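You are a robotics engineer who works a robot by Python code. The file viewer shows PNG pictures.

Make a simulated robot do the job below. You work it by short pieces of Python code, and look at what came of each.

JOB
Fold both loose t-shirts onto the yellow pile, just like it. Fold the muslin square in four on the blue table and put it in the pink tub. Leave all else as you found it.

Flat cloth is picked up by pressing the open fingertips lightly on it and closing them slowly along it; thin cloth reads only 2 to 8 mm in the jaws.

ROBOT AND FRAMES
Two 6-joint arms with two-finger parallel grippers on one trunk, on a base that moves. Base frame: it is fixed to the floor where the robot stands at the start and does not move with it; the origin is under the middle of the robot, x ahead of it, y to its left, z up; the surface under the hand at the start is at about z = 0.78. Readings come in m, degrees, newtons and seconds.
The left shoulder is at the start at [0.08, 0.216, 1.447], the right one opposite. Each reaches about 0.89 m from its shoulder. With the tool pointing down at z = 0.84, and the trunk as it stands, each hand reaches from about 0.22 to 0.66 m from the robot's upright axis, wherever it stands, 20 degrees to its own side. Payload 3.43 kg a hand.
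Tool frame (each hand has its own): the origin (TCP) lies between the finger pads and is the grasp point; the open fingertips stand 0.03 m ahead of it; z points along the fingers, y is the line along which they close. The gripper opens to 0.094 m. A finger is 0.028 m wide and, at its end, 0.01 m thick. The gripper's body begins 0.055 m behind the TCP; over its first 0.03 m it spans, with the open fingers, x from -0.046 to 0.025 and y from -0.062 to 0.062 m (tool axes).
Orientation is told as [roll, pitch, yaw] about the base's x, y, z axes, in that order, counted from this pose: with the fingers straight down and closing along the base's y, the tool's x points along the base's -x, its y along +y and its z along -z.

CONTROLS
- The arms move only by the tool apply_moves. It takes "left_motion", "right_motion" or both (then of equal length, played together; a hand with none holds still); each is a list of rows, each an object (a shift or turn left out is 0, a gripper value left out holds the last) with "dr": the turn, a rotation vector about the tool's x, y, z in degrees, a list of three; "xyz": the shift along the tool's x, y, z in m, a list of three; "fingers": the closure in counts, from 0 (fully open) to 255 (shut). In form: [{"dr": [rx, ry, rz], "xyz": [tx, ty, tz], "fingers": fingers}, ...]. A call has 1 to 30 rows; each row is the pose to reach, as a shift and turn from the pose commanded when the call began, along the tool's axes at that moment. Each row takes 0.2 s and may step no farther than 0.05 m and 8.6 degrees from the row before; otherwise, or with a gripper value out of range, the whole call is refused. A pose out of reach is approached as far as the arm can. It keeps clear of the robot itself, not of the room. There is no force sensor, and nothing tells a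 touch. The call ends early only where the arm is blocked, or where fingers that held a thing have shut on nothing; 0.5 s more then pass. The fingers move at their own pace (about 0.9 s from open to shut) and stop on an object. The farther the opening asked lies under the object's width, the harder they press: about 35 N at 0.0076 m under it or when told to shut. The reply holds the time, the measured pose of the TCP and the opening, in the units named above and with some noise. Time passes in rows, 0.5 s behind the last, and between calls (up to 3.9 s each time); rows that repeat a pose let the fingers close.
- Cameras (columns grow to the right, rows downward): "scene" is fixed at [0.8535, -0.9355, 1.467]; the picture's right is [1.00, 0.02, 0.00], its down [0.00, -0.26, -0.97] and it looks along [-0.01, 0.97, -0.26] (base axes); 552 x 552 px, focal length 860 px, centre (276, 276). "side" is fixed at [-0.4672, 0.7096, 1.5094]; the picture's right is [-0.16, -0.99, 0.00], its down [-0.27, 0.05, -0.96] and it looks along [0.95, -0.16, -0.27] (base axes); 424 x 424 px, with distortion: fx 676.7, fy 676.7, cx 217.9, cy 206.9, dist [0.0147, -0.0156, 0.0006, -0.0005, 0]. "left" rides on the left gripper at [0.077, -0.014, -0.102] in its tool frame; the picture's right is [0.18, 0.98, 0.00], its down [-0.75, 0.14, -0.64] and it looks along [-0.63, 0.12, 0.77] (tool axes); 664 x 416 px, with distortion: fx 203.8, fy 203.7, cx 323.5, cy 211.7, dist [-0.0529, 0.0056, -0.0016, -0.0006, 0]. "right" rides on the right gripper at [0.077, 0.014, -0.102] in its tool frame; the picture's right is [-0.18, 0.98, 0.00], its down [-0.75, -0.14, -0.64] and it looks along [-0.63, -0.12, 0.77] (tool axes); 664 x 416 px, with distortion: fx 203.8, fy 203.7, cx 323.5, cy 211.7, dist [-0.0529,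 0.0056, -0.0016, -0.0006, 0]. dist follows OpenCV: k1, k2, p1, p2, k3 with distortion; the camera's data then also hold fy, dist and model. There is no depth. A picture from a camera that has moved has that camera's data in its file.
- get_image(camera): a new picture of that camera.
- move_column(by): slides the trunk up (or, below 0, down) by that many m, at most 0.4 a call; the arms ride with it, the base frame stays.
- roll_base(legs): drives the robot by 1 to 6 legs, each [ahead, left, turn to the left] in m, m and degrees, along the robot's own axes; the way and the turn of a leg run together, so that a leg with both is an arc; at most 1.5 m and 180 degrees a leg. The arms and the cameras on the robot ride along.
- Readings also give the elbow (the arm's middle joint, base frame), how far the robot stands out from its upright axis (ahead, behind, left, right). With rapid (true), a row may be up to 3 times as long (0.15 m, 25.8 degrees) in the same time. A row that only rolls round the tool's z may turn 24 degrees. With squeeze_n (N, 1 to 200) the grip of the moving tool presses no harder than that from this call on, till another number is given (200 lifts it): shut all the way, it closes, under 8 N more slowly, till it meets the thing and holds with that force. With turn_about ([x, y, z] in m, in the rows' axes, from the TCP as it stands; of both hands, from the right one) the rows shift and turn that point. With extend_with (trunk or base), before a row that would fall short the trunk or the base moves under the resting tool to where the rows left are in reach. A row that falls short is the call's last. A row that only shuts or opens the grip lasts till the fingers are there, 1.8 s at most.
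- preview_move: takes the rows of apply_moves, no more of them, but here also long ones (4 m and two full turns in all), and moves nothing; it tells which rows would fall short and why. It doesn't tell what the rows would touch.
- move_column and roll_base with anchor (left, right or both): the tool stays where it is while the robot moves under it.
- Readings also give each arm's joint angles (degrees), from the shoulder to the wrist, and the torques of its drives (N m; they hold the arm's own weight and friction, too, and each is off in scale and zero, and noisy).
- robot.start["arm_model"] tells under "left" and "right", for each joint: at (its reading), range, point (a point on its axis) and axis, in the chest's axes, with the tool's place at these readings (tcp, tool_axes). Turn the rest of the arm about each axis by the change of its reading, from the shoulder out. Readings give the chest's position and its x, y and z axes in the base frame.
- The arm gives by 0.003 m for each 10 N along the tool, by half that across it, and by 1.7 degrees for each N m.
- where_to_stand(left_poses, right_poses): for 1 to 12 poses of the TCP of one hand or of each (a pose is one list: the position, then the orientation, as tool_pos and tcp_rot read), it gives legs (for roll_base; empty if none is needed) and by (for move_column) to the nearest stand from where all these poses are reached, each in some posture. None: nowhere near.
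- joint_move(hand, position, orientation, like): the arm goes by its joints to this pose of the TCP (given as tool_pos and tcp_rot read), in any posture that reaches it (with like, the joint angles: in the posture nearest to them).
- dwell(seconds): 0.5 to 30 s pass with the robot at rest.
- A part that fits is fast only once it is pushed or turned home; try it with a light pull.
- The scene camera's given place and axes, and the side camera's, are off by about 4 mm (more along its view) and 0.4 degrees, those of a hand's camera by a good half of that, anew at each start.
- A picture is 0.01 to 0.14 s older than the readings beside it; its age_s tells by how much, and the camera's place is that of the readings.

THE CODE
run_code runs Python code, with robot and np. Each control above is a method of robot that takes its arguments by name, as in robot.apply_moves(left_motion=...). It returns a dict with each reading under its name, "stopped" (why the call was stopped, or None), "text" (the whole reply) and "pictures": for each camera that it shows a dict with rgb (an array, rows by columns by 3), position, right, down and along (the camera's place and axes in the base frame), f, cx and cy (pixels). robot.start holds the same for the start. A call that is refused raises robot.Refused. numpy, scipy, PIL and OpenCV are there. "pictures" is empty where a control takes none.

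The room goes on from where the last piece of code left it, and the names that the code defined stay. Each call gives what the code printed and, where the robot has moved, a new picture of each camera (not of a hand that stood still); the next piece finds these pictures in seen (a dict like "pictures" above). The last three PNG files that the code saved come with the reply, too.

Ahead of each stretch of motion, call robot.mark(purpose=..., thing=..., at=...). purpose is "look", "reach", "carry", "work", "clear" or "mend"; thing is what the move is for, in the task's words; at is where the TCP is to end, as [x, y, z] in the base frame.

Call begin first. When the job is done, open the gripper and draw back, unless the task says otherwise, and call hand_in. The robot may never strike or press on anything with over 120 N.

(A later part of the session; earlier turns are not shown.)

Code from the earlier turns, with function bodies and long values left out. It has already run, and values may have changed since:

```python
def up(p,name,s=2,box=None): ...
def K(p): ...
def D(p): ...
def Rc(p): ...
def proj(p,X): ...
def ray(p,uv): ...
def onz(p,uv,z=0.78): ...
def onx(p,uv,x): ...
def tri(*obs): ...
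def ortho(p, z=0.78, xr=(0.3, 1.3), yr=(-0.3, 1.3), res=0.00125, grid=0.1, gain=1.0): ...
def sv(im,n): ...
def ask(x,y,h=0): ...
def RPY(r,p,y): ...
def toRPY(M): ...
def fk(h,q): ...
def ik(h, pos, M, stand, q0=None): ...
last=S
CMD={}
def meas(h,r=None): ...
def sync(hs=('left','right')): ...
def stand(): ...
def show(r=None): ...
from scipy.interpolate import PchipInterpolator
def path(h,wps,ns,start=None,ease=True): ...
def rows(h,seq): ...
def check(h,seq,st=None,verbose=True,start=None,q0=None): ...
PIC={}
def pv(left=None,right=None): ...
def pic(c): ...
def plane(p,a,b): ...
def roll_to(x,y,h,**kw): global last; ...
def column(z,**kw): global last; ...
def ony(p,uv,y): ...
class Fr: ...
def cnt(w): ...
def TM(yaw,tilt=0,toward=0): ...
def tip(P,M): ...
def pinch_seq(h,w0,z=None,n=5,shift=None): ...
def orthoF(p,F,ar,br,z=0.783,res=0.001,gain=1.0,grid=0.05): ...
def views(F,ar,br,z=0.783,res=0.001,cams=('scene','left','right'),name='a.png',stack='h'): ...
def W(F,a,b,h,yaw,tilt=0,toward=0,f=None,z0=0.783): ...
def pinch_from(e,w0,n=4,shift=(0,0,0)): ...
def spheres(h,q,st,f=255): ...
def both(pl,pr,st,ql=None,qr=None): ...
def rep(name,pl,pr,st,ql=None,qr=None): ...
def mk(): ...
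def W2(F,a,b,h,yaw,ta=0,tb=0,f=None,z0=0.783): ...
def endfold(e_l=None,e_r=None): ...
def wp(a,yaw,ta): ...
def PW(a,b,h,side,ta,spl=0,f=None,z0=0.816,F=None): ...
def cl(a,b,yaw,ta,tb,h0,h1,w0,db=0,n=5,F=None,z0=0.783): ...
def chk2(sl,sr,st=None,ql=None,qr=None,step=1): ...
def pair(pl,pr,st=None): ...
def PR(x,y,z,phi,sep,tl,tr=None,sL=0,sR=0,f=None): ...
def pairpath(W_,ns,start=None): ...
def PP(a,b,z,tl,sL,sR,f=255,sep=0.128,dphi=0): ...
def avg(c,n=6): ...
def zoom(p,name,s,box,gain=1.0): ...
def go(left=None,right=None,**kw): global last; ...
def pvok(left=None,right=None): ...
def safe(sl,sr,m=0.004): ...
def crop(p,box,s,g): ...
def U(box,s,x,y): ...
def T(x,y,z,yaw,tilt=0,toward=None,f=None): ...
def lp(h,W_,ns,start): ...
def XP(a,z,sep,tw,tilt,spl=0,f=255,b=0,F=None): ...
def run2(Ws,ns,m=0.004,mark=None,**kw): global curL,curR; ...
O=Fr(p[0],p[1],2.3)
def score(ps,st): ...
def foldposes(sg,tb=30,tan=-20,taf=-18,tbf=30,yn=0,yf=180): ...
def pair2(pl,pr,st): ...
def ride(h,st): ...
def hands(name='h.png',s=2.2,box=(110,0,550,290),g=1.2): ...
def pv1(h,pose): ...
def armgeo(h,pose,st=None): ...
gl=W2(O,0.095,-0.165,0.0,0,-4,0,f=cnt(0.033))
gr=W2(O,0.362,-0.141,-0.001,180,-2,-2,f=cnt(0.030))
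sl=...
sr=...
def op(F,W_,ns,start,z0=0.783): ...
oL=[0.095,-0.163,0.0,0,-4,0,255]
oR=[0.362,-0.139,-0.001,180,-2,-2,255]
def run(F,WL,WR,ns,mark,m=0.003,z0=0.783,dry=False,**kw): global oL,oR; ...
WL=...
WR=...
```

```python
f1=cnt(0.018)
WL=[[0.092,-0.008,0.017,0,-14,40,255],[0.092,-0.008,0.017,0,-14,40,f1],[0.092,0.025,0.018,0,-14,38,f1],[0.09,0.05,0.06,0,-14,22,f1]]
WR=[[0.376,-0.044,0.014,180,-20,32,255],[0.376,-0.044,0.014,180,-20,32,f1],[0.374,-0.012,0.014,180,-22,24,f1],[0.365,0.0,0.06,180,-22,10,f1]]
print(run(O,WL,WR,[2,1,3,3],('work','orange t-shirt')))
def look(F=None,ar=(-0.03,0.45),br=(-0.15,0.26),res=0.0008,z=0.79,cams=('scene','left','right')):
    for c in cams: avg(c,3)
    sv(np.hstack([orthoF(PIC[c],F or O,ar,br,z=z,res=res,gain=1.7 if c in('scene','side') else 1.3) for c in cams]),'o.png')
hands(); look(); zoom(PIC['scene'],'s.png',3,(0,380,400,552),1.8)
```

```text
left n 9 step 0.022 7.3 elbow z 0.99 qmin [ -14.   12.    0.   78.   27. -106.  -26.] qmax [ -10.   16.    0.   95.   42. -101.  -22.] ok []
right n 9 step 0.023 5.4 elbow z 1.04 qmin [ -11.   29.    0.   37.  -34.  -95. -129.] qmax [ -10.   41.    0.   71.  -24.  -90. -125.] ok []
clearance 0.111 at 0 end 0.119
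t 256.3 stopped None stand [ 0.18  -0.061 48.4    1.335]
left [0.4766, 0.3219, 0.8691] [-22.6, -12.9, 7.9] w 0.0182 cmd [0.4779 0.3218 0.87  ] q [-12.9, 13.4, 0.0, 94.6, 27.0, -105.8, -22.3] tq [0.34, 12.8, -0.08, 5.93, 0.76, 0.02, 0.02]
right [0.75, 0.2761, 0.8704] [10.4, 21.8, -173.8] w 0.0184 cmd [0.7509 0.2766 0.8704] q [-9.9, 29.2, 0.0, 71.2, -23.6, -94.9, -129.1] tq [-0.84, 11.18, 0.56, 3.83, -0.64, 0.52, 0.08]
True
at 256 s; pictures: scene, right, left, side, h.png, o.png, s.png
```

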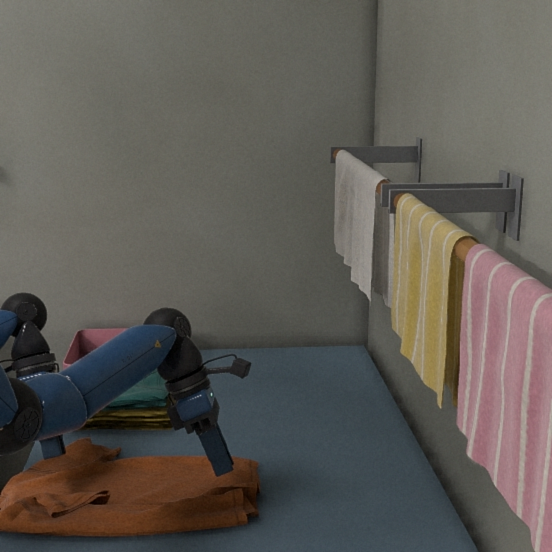

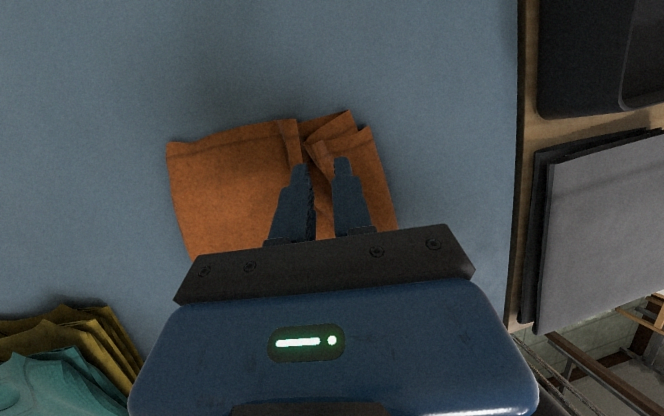

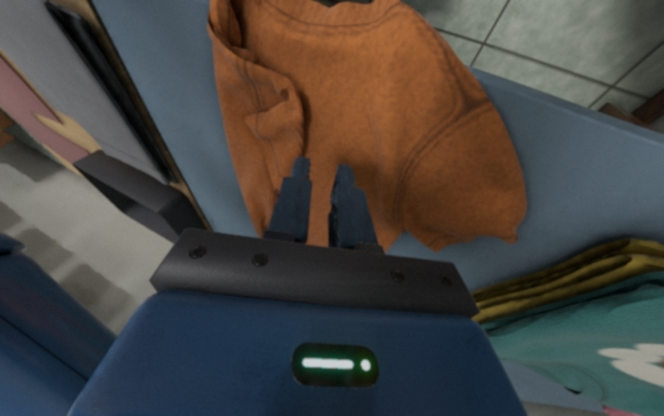

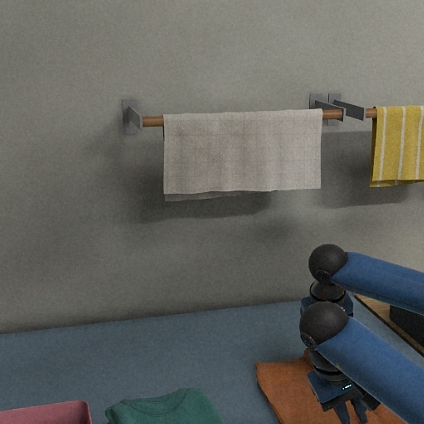

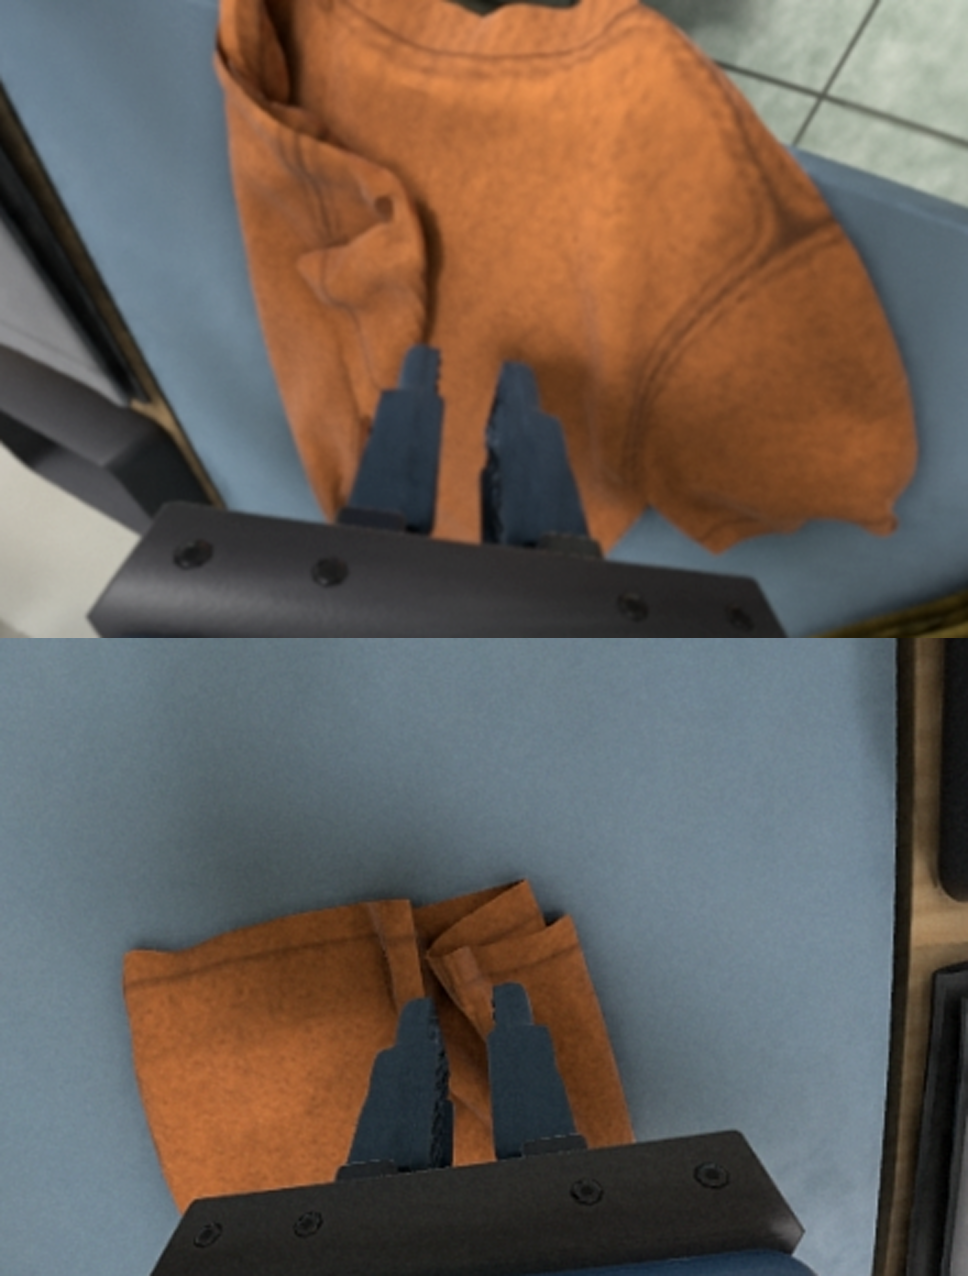

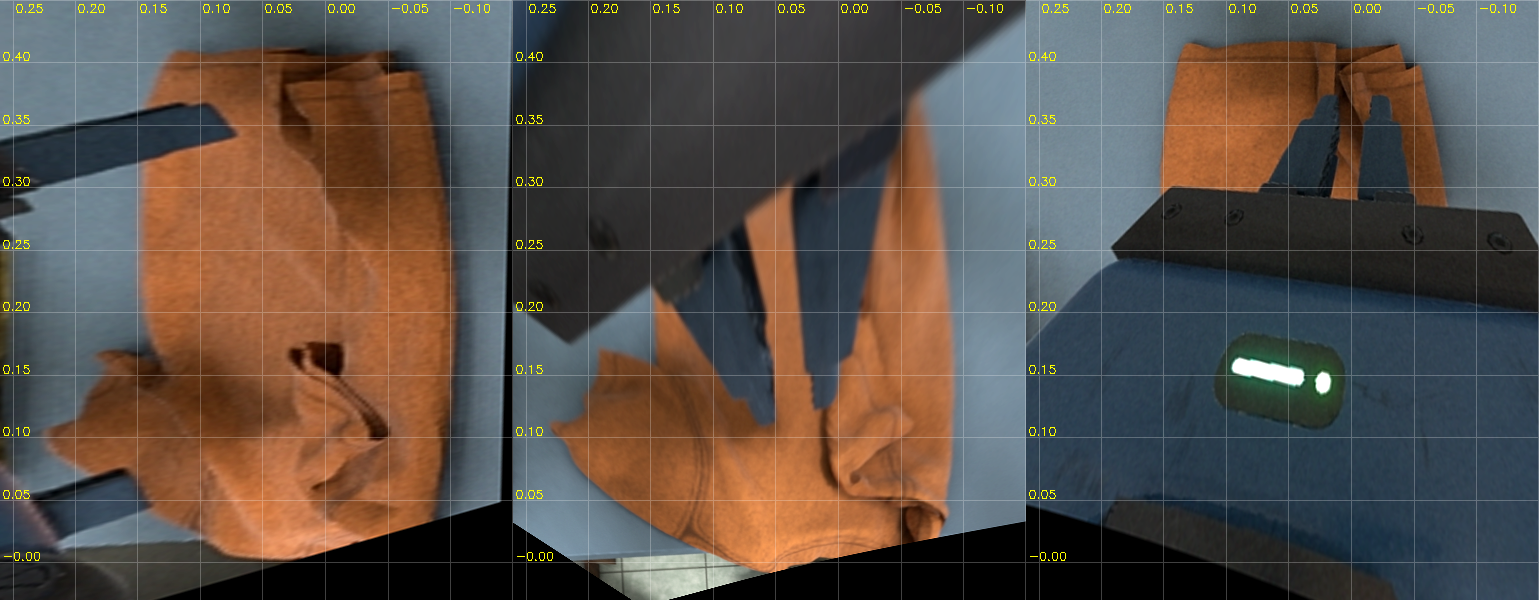

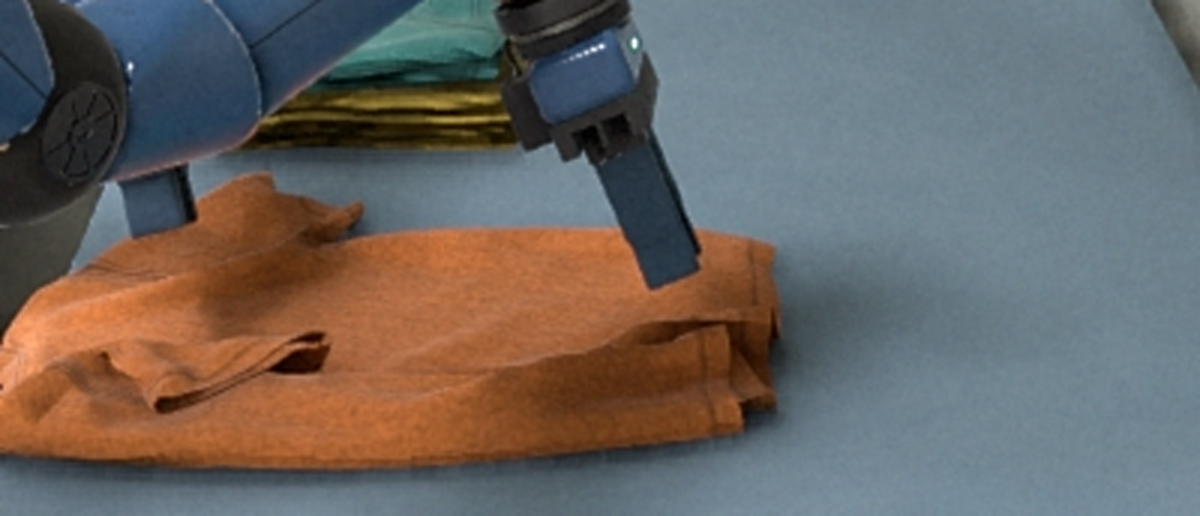

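```python
WL=[[0.05,-0.035,0.055,0,-5,12,255],[0.035,-0.066,0.03,0,-2,6,255],[0.035,-0.068,0.006,0,-2,4,255],[0.035,-0.068,0.006,0,-2,4,255],[0.05,-0.04,0.06,0,-8,6,240]]
WR=[[0.372,-0.022,0.04,180,-15,4,255],[0.374,-0.028,0.008,180,-12,0,255],[0.374,-0.046,0.007,180,-12,0,255],[0.374,-0.063,0.008,180,-12,0,255],[0.368,-0.055,0.06,180,-16,-2,240]]
print(run(O,WL,WR,[4,2,2,2,3],('mend','orange t-shirt')))
hands(); look(); zoom(PIC['scene'],'s.png',3,(0,380,400,552),1.8)
```

```text
left n 13 step 0.031 3.8 elbow z 0.97 qmin [ -38.    1.    0.   99.    4. -111.  -20.] qmax [ -16.   11.    0.  112.   24. -104.   -7.] ok []
right n 13 step 0.026 3.1 elbow z 1.00 qmin [  -8.   19.    0.   71.  -21.  -95. -136.] qmax [   2.   29.    0.   89.   -8.  -88. -130.] ok []
clearance 0.088 at 5 end 0.106
t 260.1 stopped None stand [ 0.18  -0.06  48.4    1.335]
left [0.4443, 0.2231, 0.8718] [-6.0, -7.9, 3.2] w 0.0061 cmd [0.4449 0.2226 0.8725] q [-32.1, 2.7, 0.0, 112.0, 8.0, -108.2, -10.6] tq [0.56, 9.57, -0.03, 5.84, 0.25, -0.06, -0.01]
right [0.759, 0.2163, 0.8719] [-2.2, 15.7, -178.2] w 0.0061 cmd [0.7593 0.2161 0.8718] q [-0.1, 19.3, 0.0, 89.0, -9.9, -95.7, -135.7] tq [-0.78, 9.31, 0.1, 4.14, -0.25, 0.56, 0.01]
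True
at 260 s; pictures: scene, right, left, side, h.png, o.png, s.png
```

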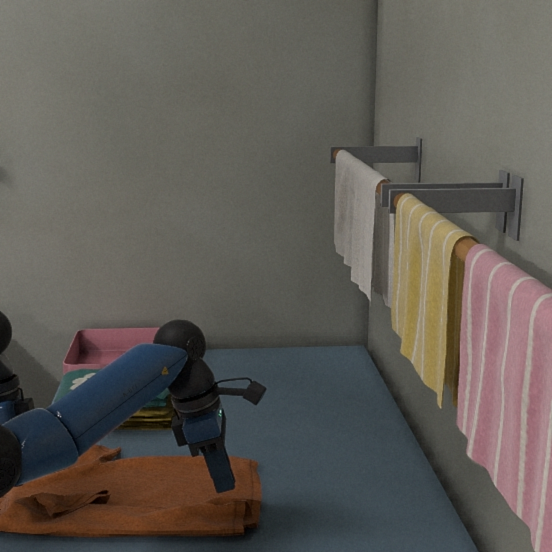

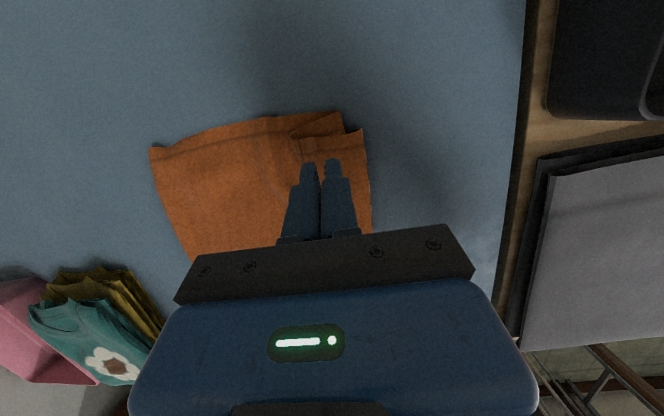

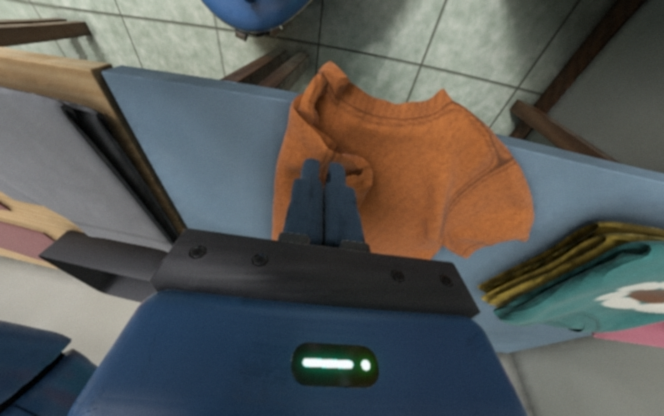

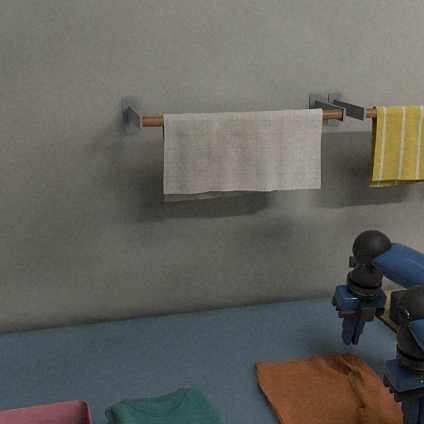

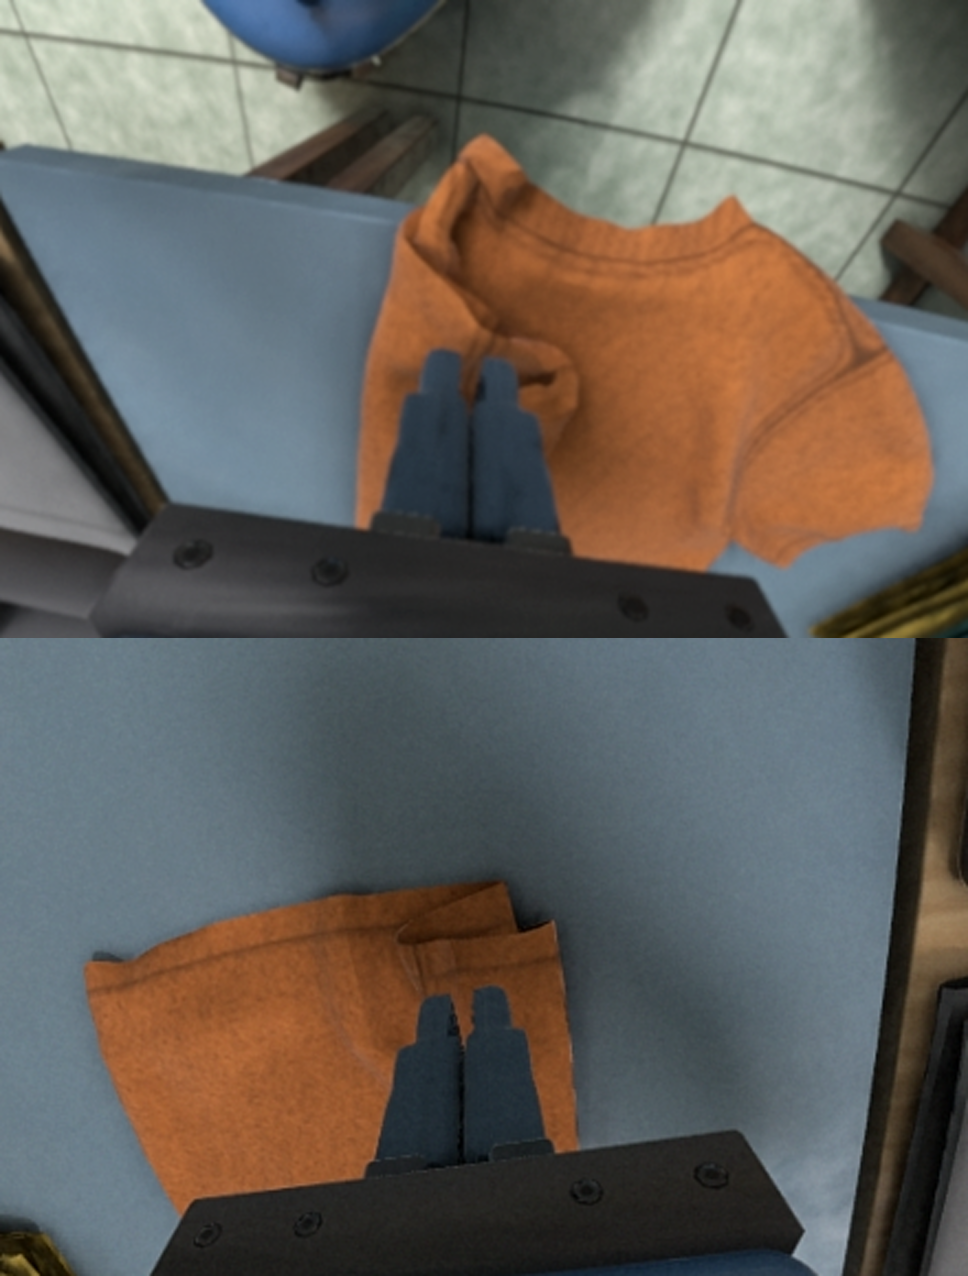

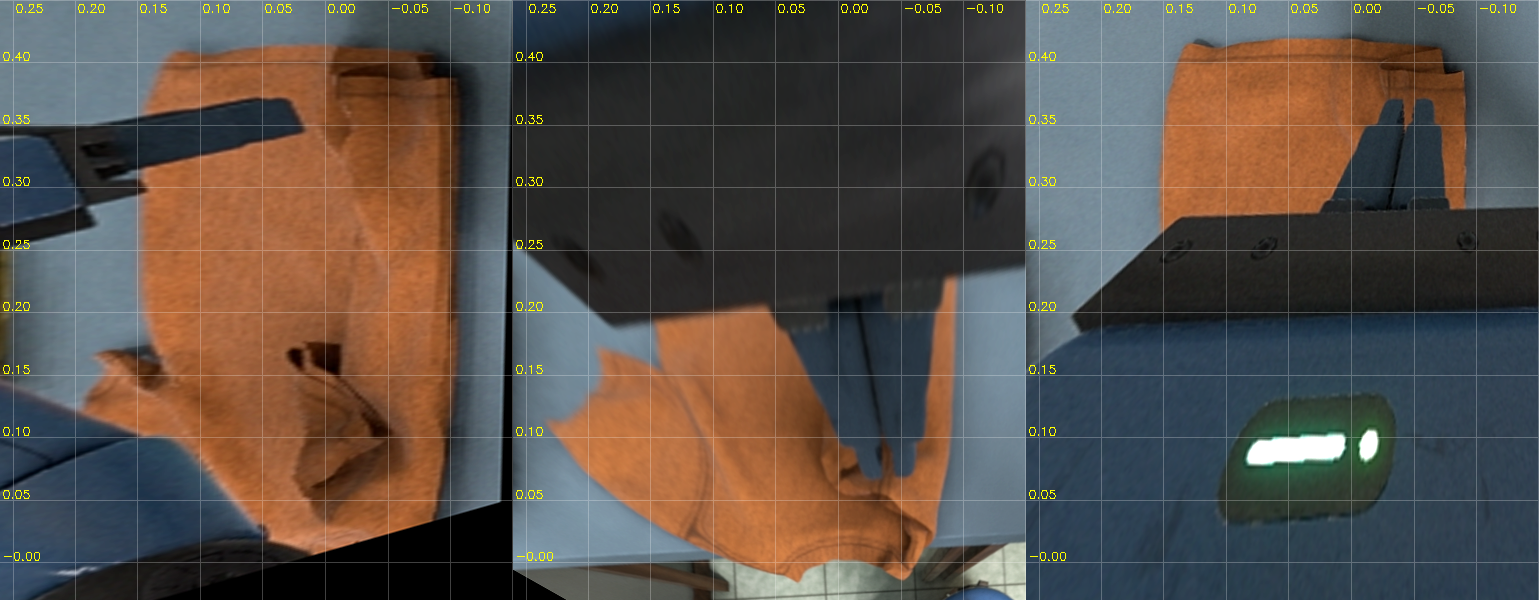

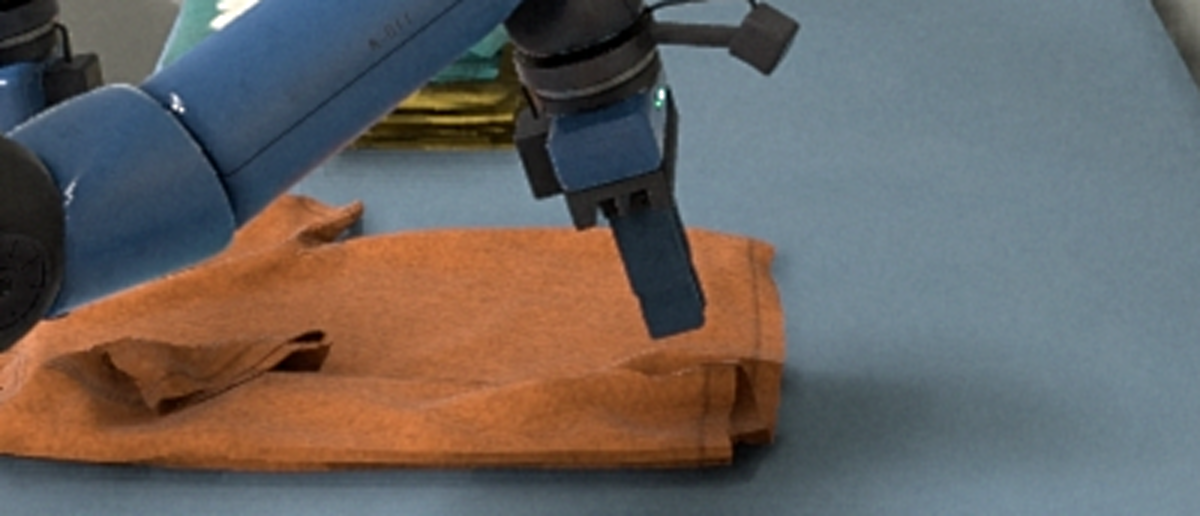

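```python
def cable(h,q,st):
    pts=fk(h,q)[2]; sg=1 if h=='left' else -1; e=pts[3][:2]*[1,sg]; w=pts[5][:2]*[1,sg]; d=w-e; n=np.array([-d[1],d[0]])/np.linalg.norm(d)
    return (e-[0.15,0.08])@n
def score2(ps,st):
    ql,qr=last['left_joint angles'],last['right_joint angles']; e=0;c=9;cb=9;w=0
    for pl,pr in ps:
        a,b,d=both(pl,pr,st,ql,qr); ql,qr=a[0],b[0]; e=max(e,a[1]+a[2]*0.003,b[1]+b[2]*0.003); c=min(c,d); cb=min(cb,cable('left',ql,st),cable('right',qr,st)); w=max(w,abs(ql[5]),abs(qr[5]))
    return [round(float(x),3) for x in(e,c,cb,w)]
def lf(tb,ta):
    S=[(0.11,0.207,0,-3,0),(0.11,0.09,0.10,-12,-12),(0.11,-0.04,0.025,ta,tb),(0.11,-0.06,0.05,ta,tb)]
    H=[(0.375,0.131,0,-8,0),(0.378,0.085,0.04,-6,-15),(0.378,0.037,0.02,0,-32),(0.378,0.015,0.05,0,-30)]
    return [(W2(O,s[0],s[1],s[2],0,s[3],s[4],f=200),W2(O,h[0],h[1],h[2],180,h[3],h[4],f=200)) for s,h in zip(S,H)]
for y,h in((-0.06,48.4),(-0.06,56),(-0.03,48),(-0.02,50),(0,44),(0,48),(0.02,40),(0.04,36)):
    print(y,h,[score2(lf(tb,ta),(0.18,y,h,1.335)) for tb,ta in((-30,-8),(-20,-8))])
```

```text
-0.06 48.4 [[0.034, 0.027, 0.016, 102.47], [0.034, 0.063, 0.03, 102.47]]
-0.06 56 [[0.008, 0.019, 0.003, 100.452], [0.008, 0.053, 0.016, 100.452]]
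-0.03 48 [[0.013, 0.015, 0.006, 103.603], [0.013, 0.052, 0.019, 103.603]]
-0.02 50 [[0.0, 0.008, -0.001, 103.485], [0.0, 0.045, 0.012, 103.485]]
0 44 [[0.005, 0.005, 0.002, 105.588], [0.005, 0.044, 0.015, 105.375]]
0 48 [[0.0, 0.001, -0.004, 104.583], [0.0, 0.039, 0.008, 104.583]]
0.02 40 [[0.005, -0.001, 0.002, 107.906], [0.005, 0.038, 0.015, 106.962]]
0.04 36 [[0.004, -0.008, 0.002, 110.151], [0.004, 0.031, 0.015, 108.703]]
at 260 s; pictures: none, as the robot has not moved
```

```python
for z in(1.335,1.30,1.28):
  for a_,ta,tb in((0.375,-8,0),(0.368,-10,-2),(0.368,-10,-4)):
    p_=W2(O,a_,0.132,0,180,ta,tb); q,ep,ea,e=ik('right',p_[0],p_[1],(0.18,-0.06,48.4,z),last['right_joint angles']); print(z,a_,ta,tb,round(ep,4),round(ea,1),q.round(0))
for z in(1.30,1.28): print([score2(lf(tb,ta)[1:],(0.18,-0.06,48.4,z)) for tb,ta in((-30,-8),(-25,-8),(-20,-8))])
print([score2(lf(tb,ta),(0.18,-0.035,48.4,1.32)) for tb,ta in((-30,-8),(-25,-8),(-20,-8))])
```

```text
1.335 0.375 -8 0 0.0205 4.9 [ -10.   57.    0.   12.   -7.  -60. -122.]
1.335 0.368 -10 -2 0.0132 3.1 [ -10.   57.    0.   12.   -8.  -59. -120.]
1.335 0.368 -10 -4 0.0099 2.3 [ -10.   56.    0.   12.   -7.  -58. -121.]
1.3 0.375 -8 0 0.0113 2.8 [ -10.   60.    0.   12.   -7.  -65. -122.]
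1.3 0.368 -10 -2 0.0039 1.0 [ -10.   60.    0.   12.   -8.  -64. -120.]
1.3 0.368 -10 -4 0.0006 0.1 [ -10.   59.    0.   12.   -7.  -63. -121.]
1.28 0.375 -8 0 0.0068 1.7 [ -10.   62.    0.   12.   -7.  -68. -122.]
1.28 0.368 -10 -2 0.0 0.0 [ -10.   58.    0.   19.   -8.  -70. -121.]
1.28 0.368 -10 -4 0.0 0.0 [ -10.   53.    0.   29.   -6.  -74. -122.]
[[0.0, 0.035, 0.016, 108.326], [0.0, 0.052, 0.023, 108.326], [0.0, 0.056, 0.03, 108.326]]
[[0.0, 0.035, 0.016, 111.641], [0.0, 0.047, 0.023, 111.641], [0.0, 0.053, 0.03, 111.641]]
[[0.009, 0.02, 0.007, 105.881], [0.009, 0.039, 0.014, 105.881], [0.009, 0.05, 0.02, 105.881]]
at 260 s; pictures: none, as the robot has not moved
```

```python
WL=[[0.08,0.08,0.085,0,-10,-2,cnt(0.02)],[0.11,0.205,0.10,0,-6,-2,cnt(0.035)]]
WR=[[0.368,0.04,0.085,180,-14,-4,cnt(0.02)],[0.368,0.13,0.10,180,-11,-4,cnt(0.031)]]
if run(O,WL,WR,[4,5],('reach','orange t-shirt')):
    r=column(1.28); print(r['stopped'])
    oL[2]-=0.055; oR[2]-=0.055
    print(O.inv(CMD['left'][0]+0.03*CMD['left'][1][:,2]),CMD['left'][0][2],O.inv(CMD['right'][0]+0.03*CMD['right'][1][:,2]),CMD['right'][0][2])
hands()
sv(np.hstack([orthoF(PIC['left'],O,(-0.02,0.22),(0.02,0.28),z=0.787,res=0.0004,gain=1.3),orthoF(PIC['right'],O,(0.22,0.46),(-0.12,0.2),z=0.787,res=0.0004,gain=1.3)]),'o.png')
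```

```text
left n 9 step 0.032 3.0 elbow z 0.98 qmin [ -29.    5.    0.   84.    2. -108.  -35.] qmax [ -10.   28.    0.  111.    6. -106.  -14.] ok []
right n 9 step 0.027 0.9 elbow z 1.01 qmin [ -10.   22.    0.   45.  -10.  -95. -134.] qmax [  -2.   49.    0.   86.   -7.  -85. -123.] ok []
clearance 0.111 at 0 end 0.15
t 262.5 stopped None stand [ 0.18  -0.06  48.4    1.335]
left [0.4947, 0.4662, 0.9128] [2.0, -5.8, 2.2] w 0.035 cmd [0.4962 0.4657 0.9128] q [-10.3, 28.1, 0.0, 83.8, 1.8, -106.0, -35.2] tq [0.28, 16.77, -0.1, 6.0, -0.07, 0.06, 0.05]
right [0.7539, 0.3996, 0.9123] [-3.9, 11.0, -178.7] w 0.03 cmd [0.7545 0.4    0.9124] q [-10.3, 49.3, 0.0, 44.9, -7.2, -85.0, -122.9] tq [-1.22, 13.95, 0.15, 4.51, -0.06, 0.54, -0.06]
t 263.7 stopped None stand [ 0.18 -0.06 48.4   1.28]
left [0.4945, 0.4657, 0.8583] [2.1, -5.8, 2.1] w 0.035 cmd [0.4945 0.4657 0.8583] q [-10.4, 28.0, 0.0, 84.0, 1.8, -106.1, -35.2] tq [0.73, 16.78, -0.09, 6.06, 0.08, -0.07, -0.07]
right [0.7542, 0.4, 0.8577] [-4.0, 11.0, -178.7] w 0.03 cmd [0.7542 0.4    0.8577] q [-10.3, 49.4, 0.0, 44.7, -7.1, -84.9, -122.9] tq [-1.81, 13.8, 0.29, 3.93, -0.3, 0.64, 0.1]
None
[[0.1082 0.2051]] 0.8583 [[0.3677 0.13  ]] 0.8577
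at 264 s; pictures: scene, right, left, side, h.png, o.png
```

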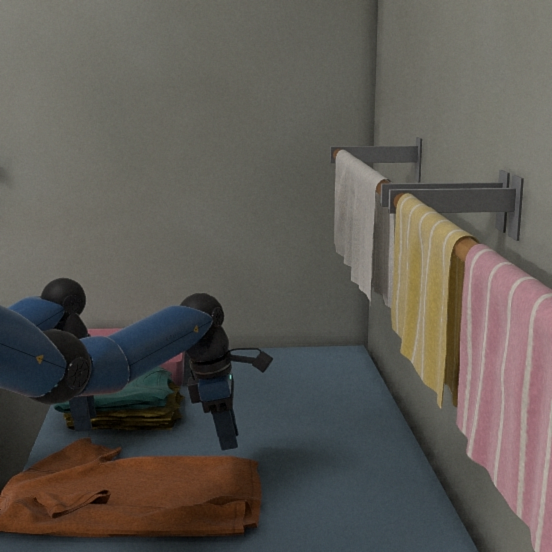

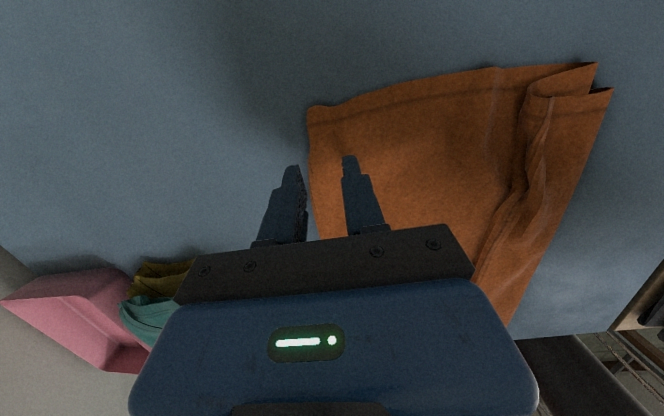

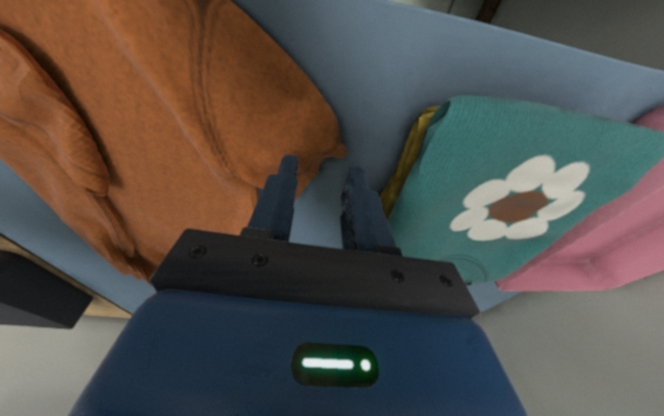

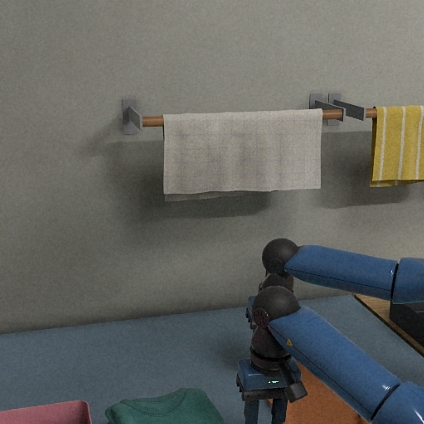

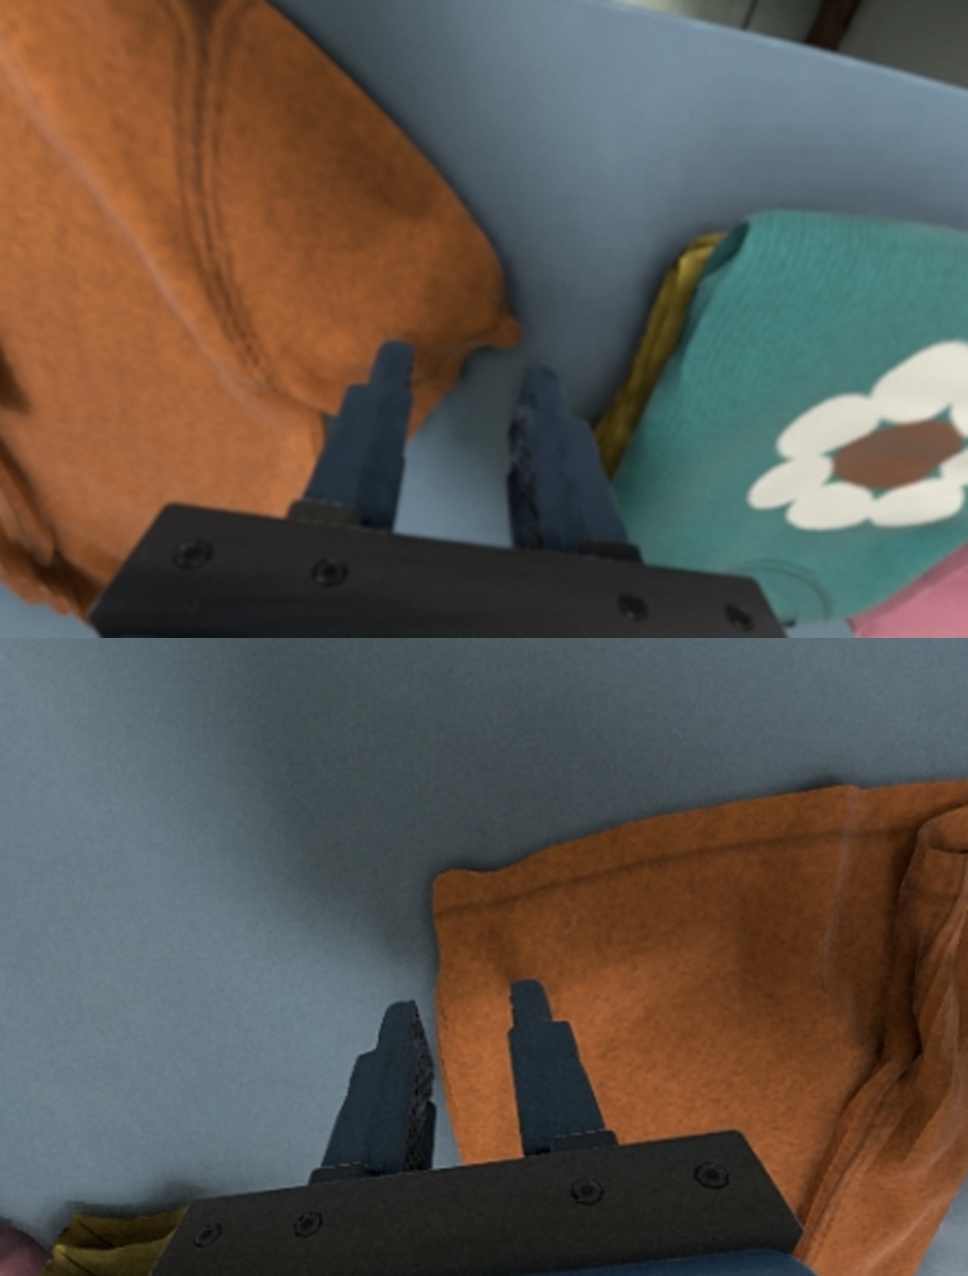

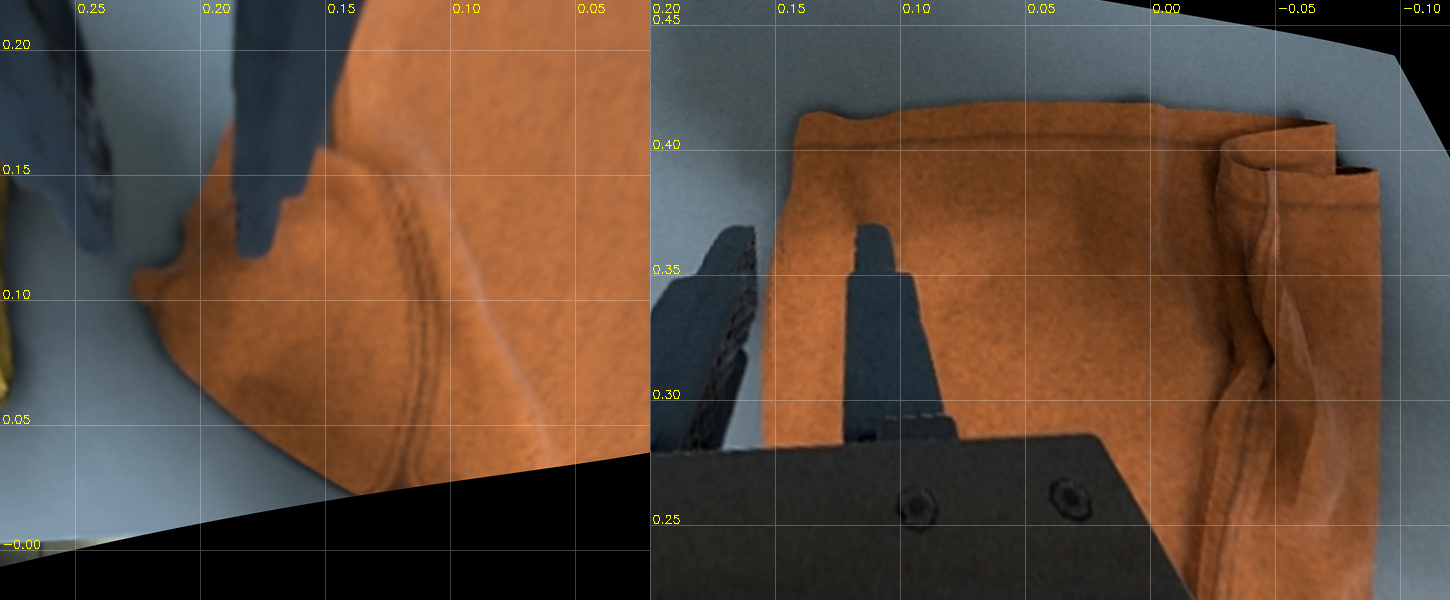

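```python
sl=op(O,[[0.099,0.205,0.015,0,-4,0,cnt(0.035)],[0.099,0.205,-0.0005,0,-4,0,cnt(0.035)]],[2,2],oL)+cl(0.099,0.205,0,-4,0,-0.0005,-0.0005,0.035,db=-0.003,n=4,F=O)
sr=op(O,[[0.369,0.133,0.015,180,-10,-3,cnt(0.031)],[0.369,0.133,0.0005,180,-10,-2.5,cnt(0.031)]],[2,2],oR)+cl(0.369,0.133,180,-10,-2.5,0.0005,0.0005,0.031,db=-0.003,n=4,F=O)
if safe(sl,sr,0.003):
    robot.mark(purpose='reach',thing='orange t-shirt',at=sl[-1][0].tolist())
    if go(sl,sr): oL=[0.099,0.202,-0.0005,0,-4,0,255]; oR=[0.369,0.130,0.0005,180,-10,-2.5,255]
hands()
sv(np.hstack([orthoF(PIC['left'],O,(-0.02,0.22),(0.02,0.28),z=0.787,res=0.0004,gain=1.3),orthoF(PIC['right'],O,(0.22,0.46),(-0.12,0.2),z=0.787,res=0.0004,gain=1.3)]),'o.png')
```

```text
left n 10 step 0.018 1.9 elbow z 0.97 qmin [ -10.   27.    0.   77.    2. -105.  -36.] qmax [  -9.   28.    0.   81.    2. -101.  -36.] ok []
right n 10 step 0.018 0.9 elbow z 1.08 qmin [ -10.   52.    0.   20.   -7.  -80. -123.] qmax [ -10.   58.    0.   37.   -7.  -70. -121.] ok []
clearance 0.157 at 0 end 0.16
t 272.1 stopped None stand [ 0.18 -0.06 48.4   1.28]
left [0.486, 0.4635, 0.8133] [-0.1, -4.1, 2.4] w 0.0055 cmd [0.4864 0.4633 0.8124] q [-9.7, 26.9, 0.0, 77.7, 2.6, -101.4, -35.8] tq [0.46, 15.04, -0.07, 4.96, 0.08, -0.23, -0.01]
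right [0.7555, 0.4013, 0.8151] [-2.9, 10.0, -178.1] w 0.0027 cmd [0.756  0.4008 0.813 ] q [-10.1, 54.9, 0.0, 26.2, -6.9, -73.3, -122.1] tq [-0.76, 12.96, 0.11, 3.48, -0.23, 0.43, 0.05]
at 272 s; pictures: scene, right, left, side, h.png, o.png
```

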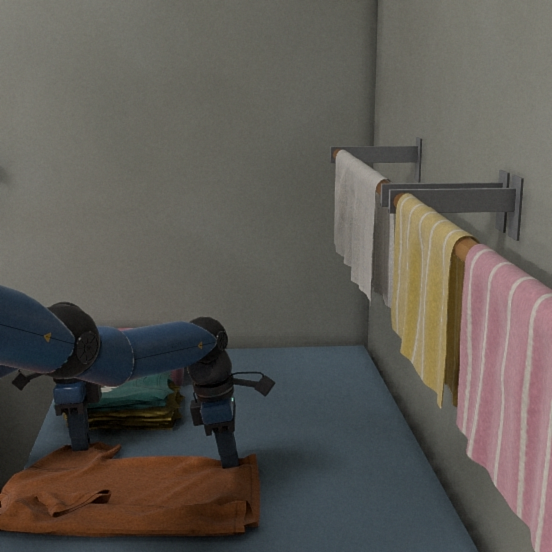

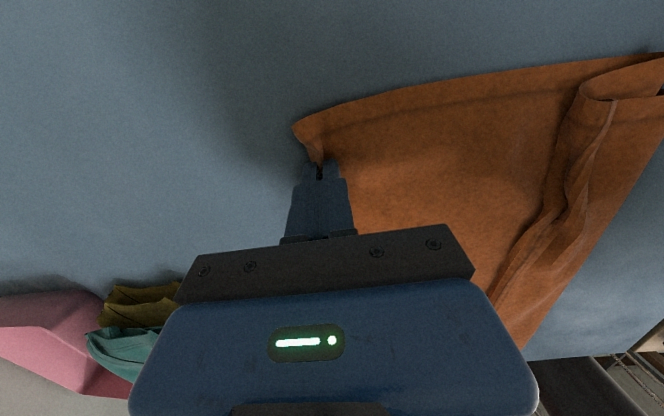

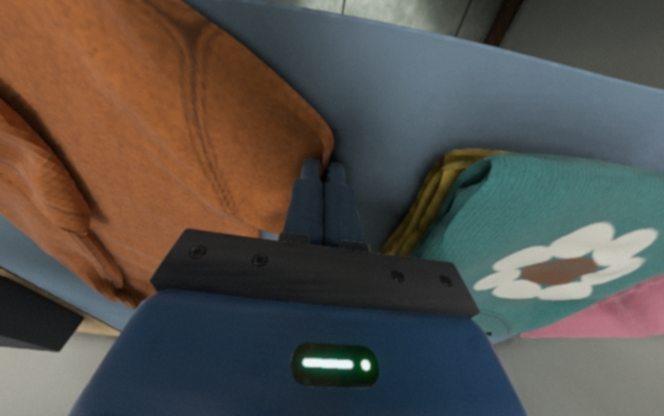

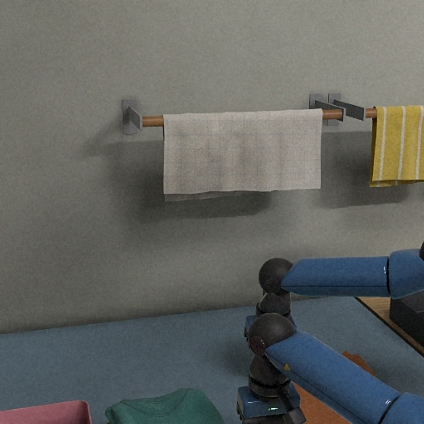

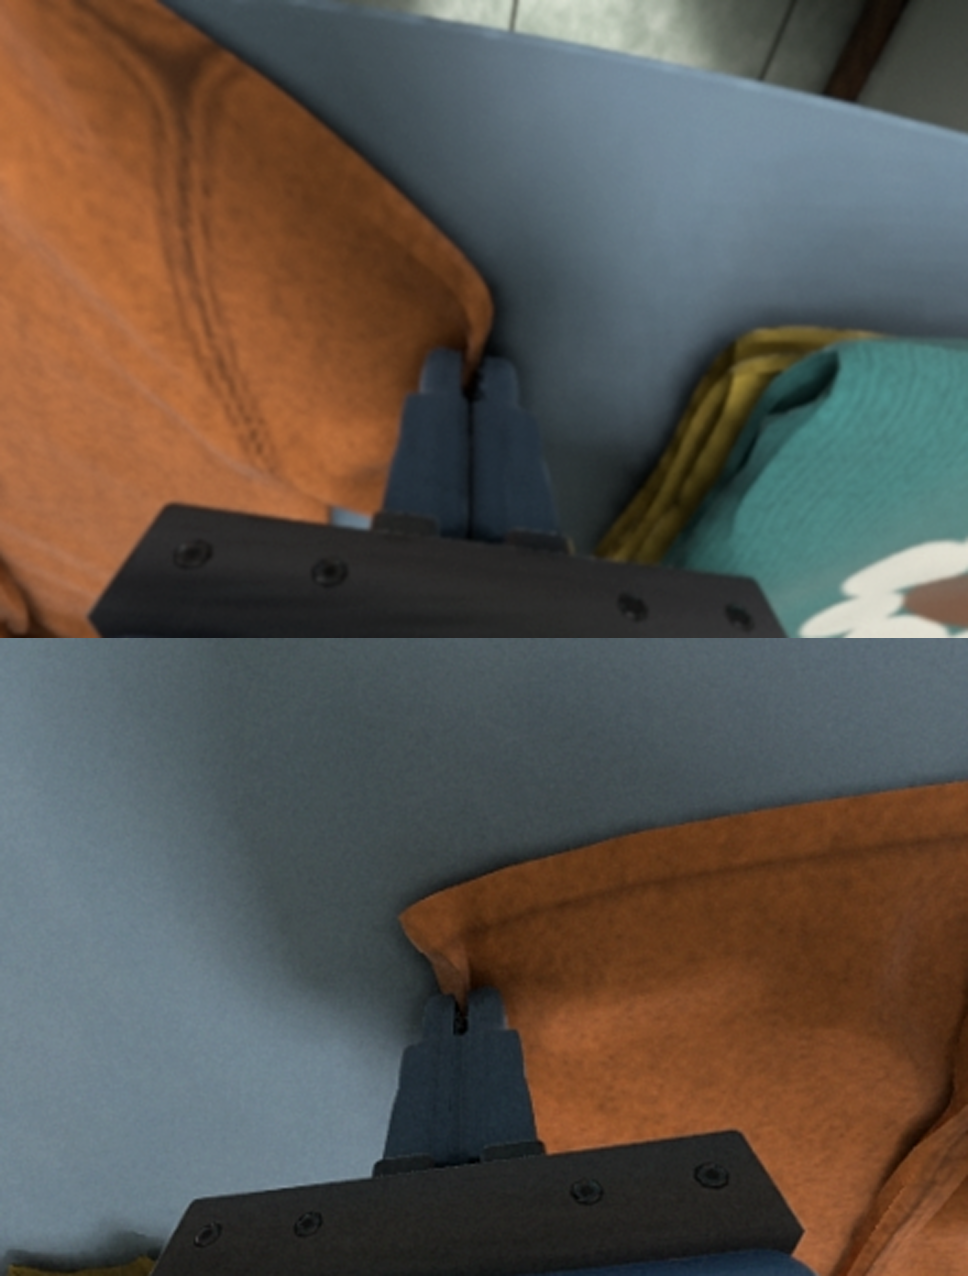

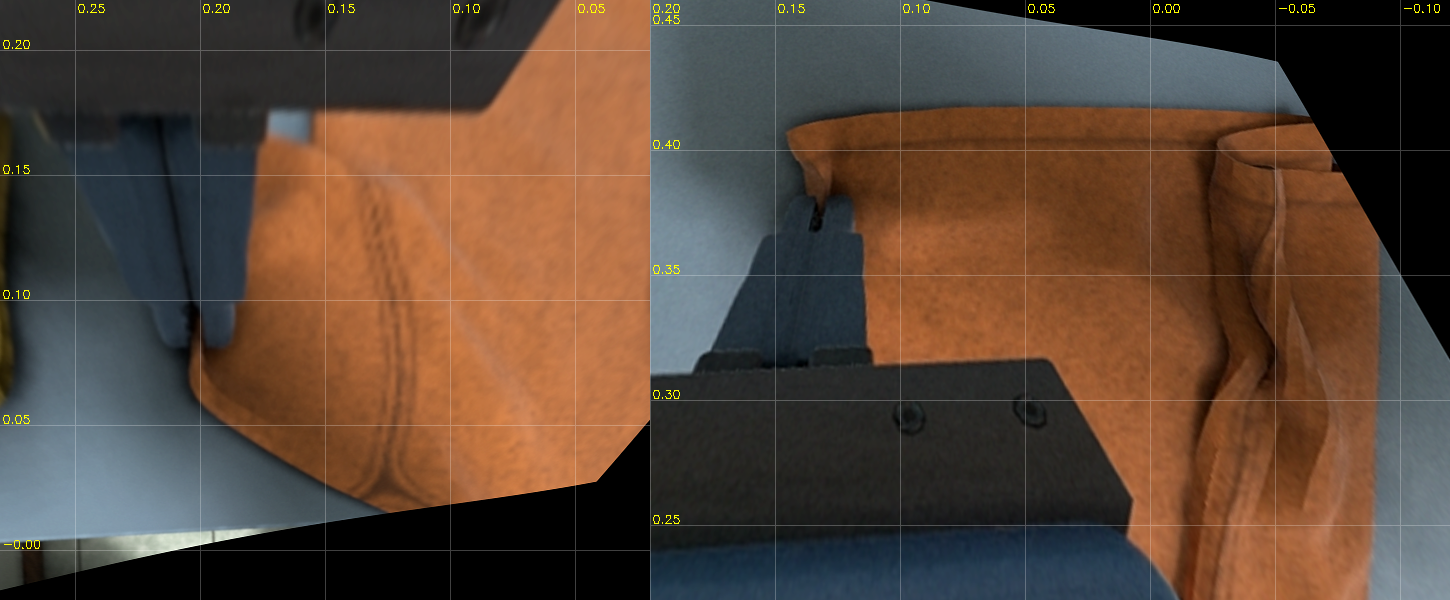

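```python
WL=[[0.099,0.185,0.05,0,-9,-4,255],[0.099,0.12,0.088,0,-15,-10,255],[0.099,0.04,0.08,0,-13,-20,255],[0.099,-0.024,0.036,0,-7,-28,255]]
WR=[[0.371,0.126,0.02,180,-10,-7,255],[0.373,0.105,0.036,180,-8,-15,255],[0.374,0.07,0.034,180,-4,-26,255],[0.374,0.043,0.02,180,0,-36,255]]
print(run(O,WL,WR,[3,3,3,3],('work','orange t-shirt')))
hands(); look(br=(-0.15,0.2)); zoom(PIC['scene'],'s.png',3,(0,380,400,552),1.8)
```

```text
left n 12 step 0.030 3.7 elbow z 0.93 qmin [ -51.    9.    0.   83.  -30. -108.  -36.] qmax [ -10.   26.    0.  115.    2. -103.   -8.] ok []
right n 12 step 0.015 4.1 elbow z 0.96 qmin [ -10.   24.    0.   32.   -6.  -84. -142.] qmax [   8.   52.    0.   78.   28.  -76. -123.] ok []
clearance 0.072 at 11 end 0.072
t 275.0 stopped None stand [ 0.18  -0.061 48.4    1.28 ]
left [0.4947, 0.2231, 0.8446] [27.9, -6.4, -0.9] w 0.0027 cmd [0.4944 0.2235 0.8453] q [-50.5, 9.6, 0.0, 104.6, -29.3, -106.1, -7.5] tq [0.75, 10.79, -0.01, 5.92, -0.6, 0.04, -0.08]
right [0.7704, 0.2977, 0.8266] [-36.3, -0.3, -177.5] w 0.0025 cmd [0.7703 0.298  0.8273] q [8.5, 23.8, 0.0, 78.0, 28.7, -79.3, -142.1] tq [-0.59, 10.18, 0.4, 3.94, 0.93, 0.79, -0.07]
True
at 275 s; pictures: scene, right, left, side, h.png, o.png, s.png
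```

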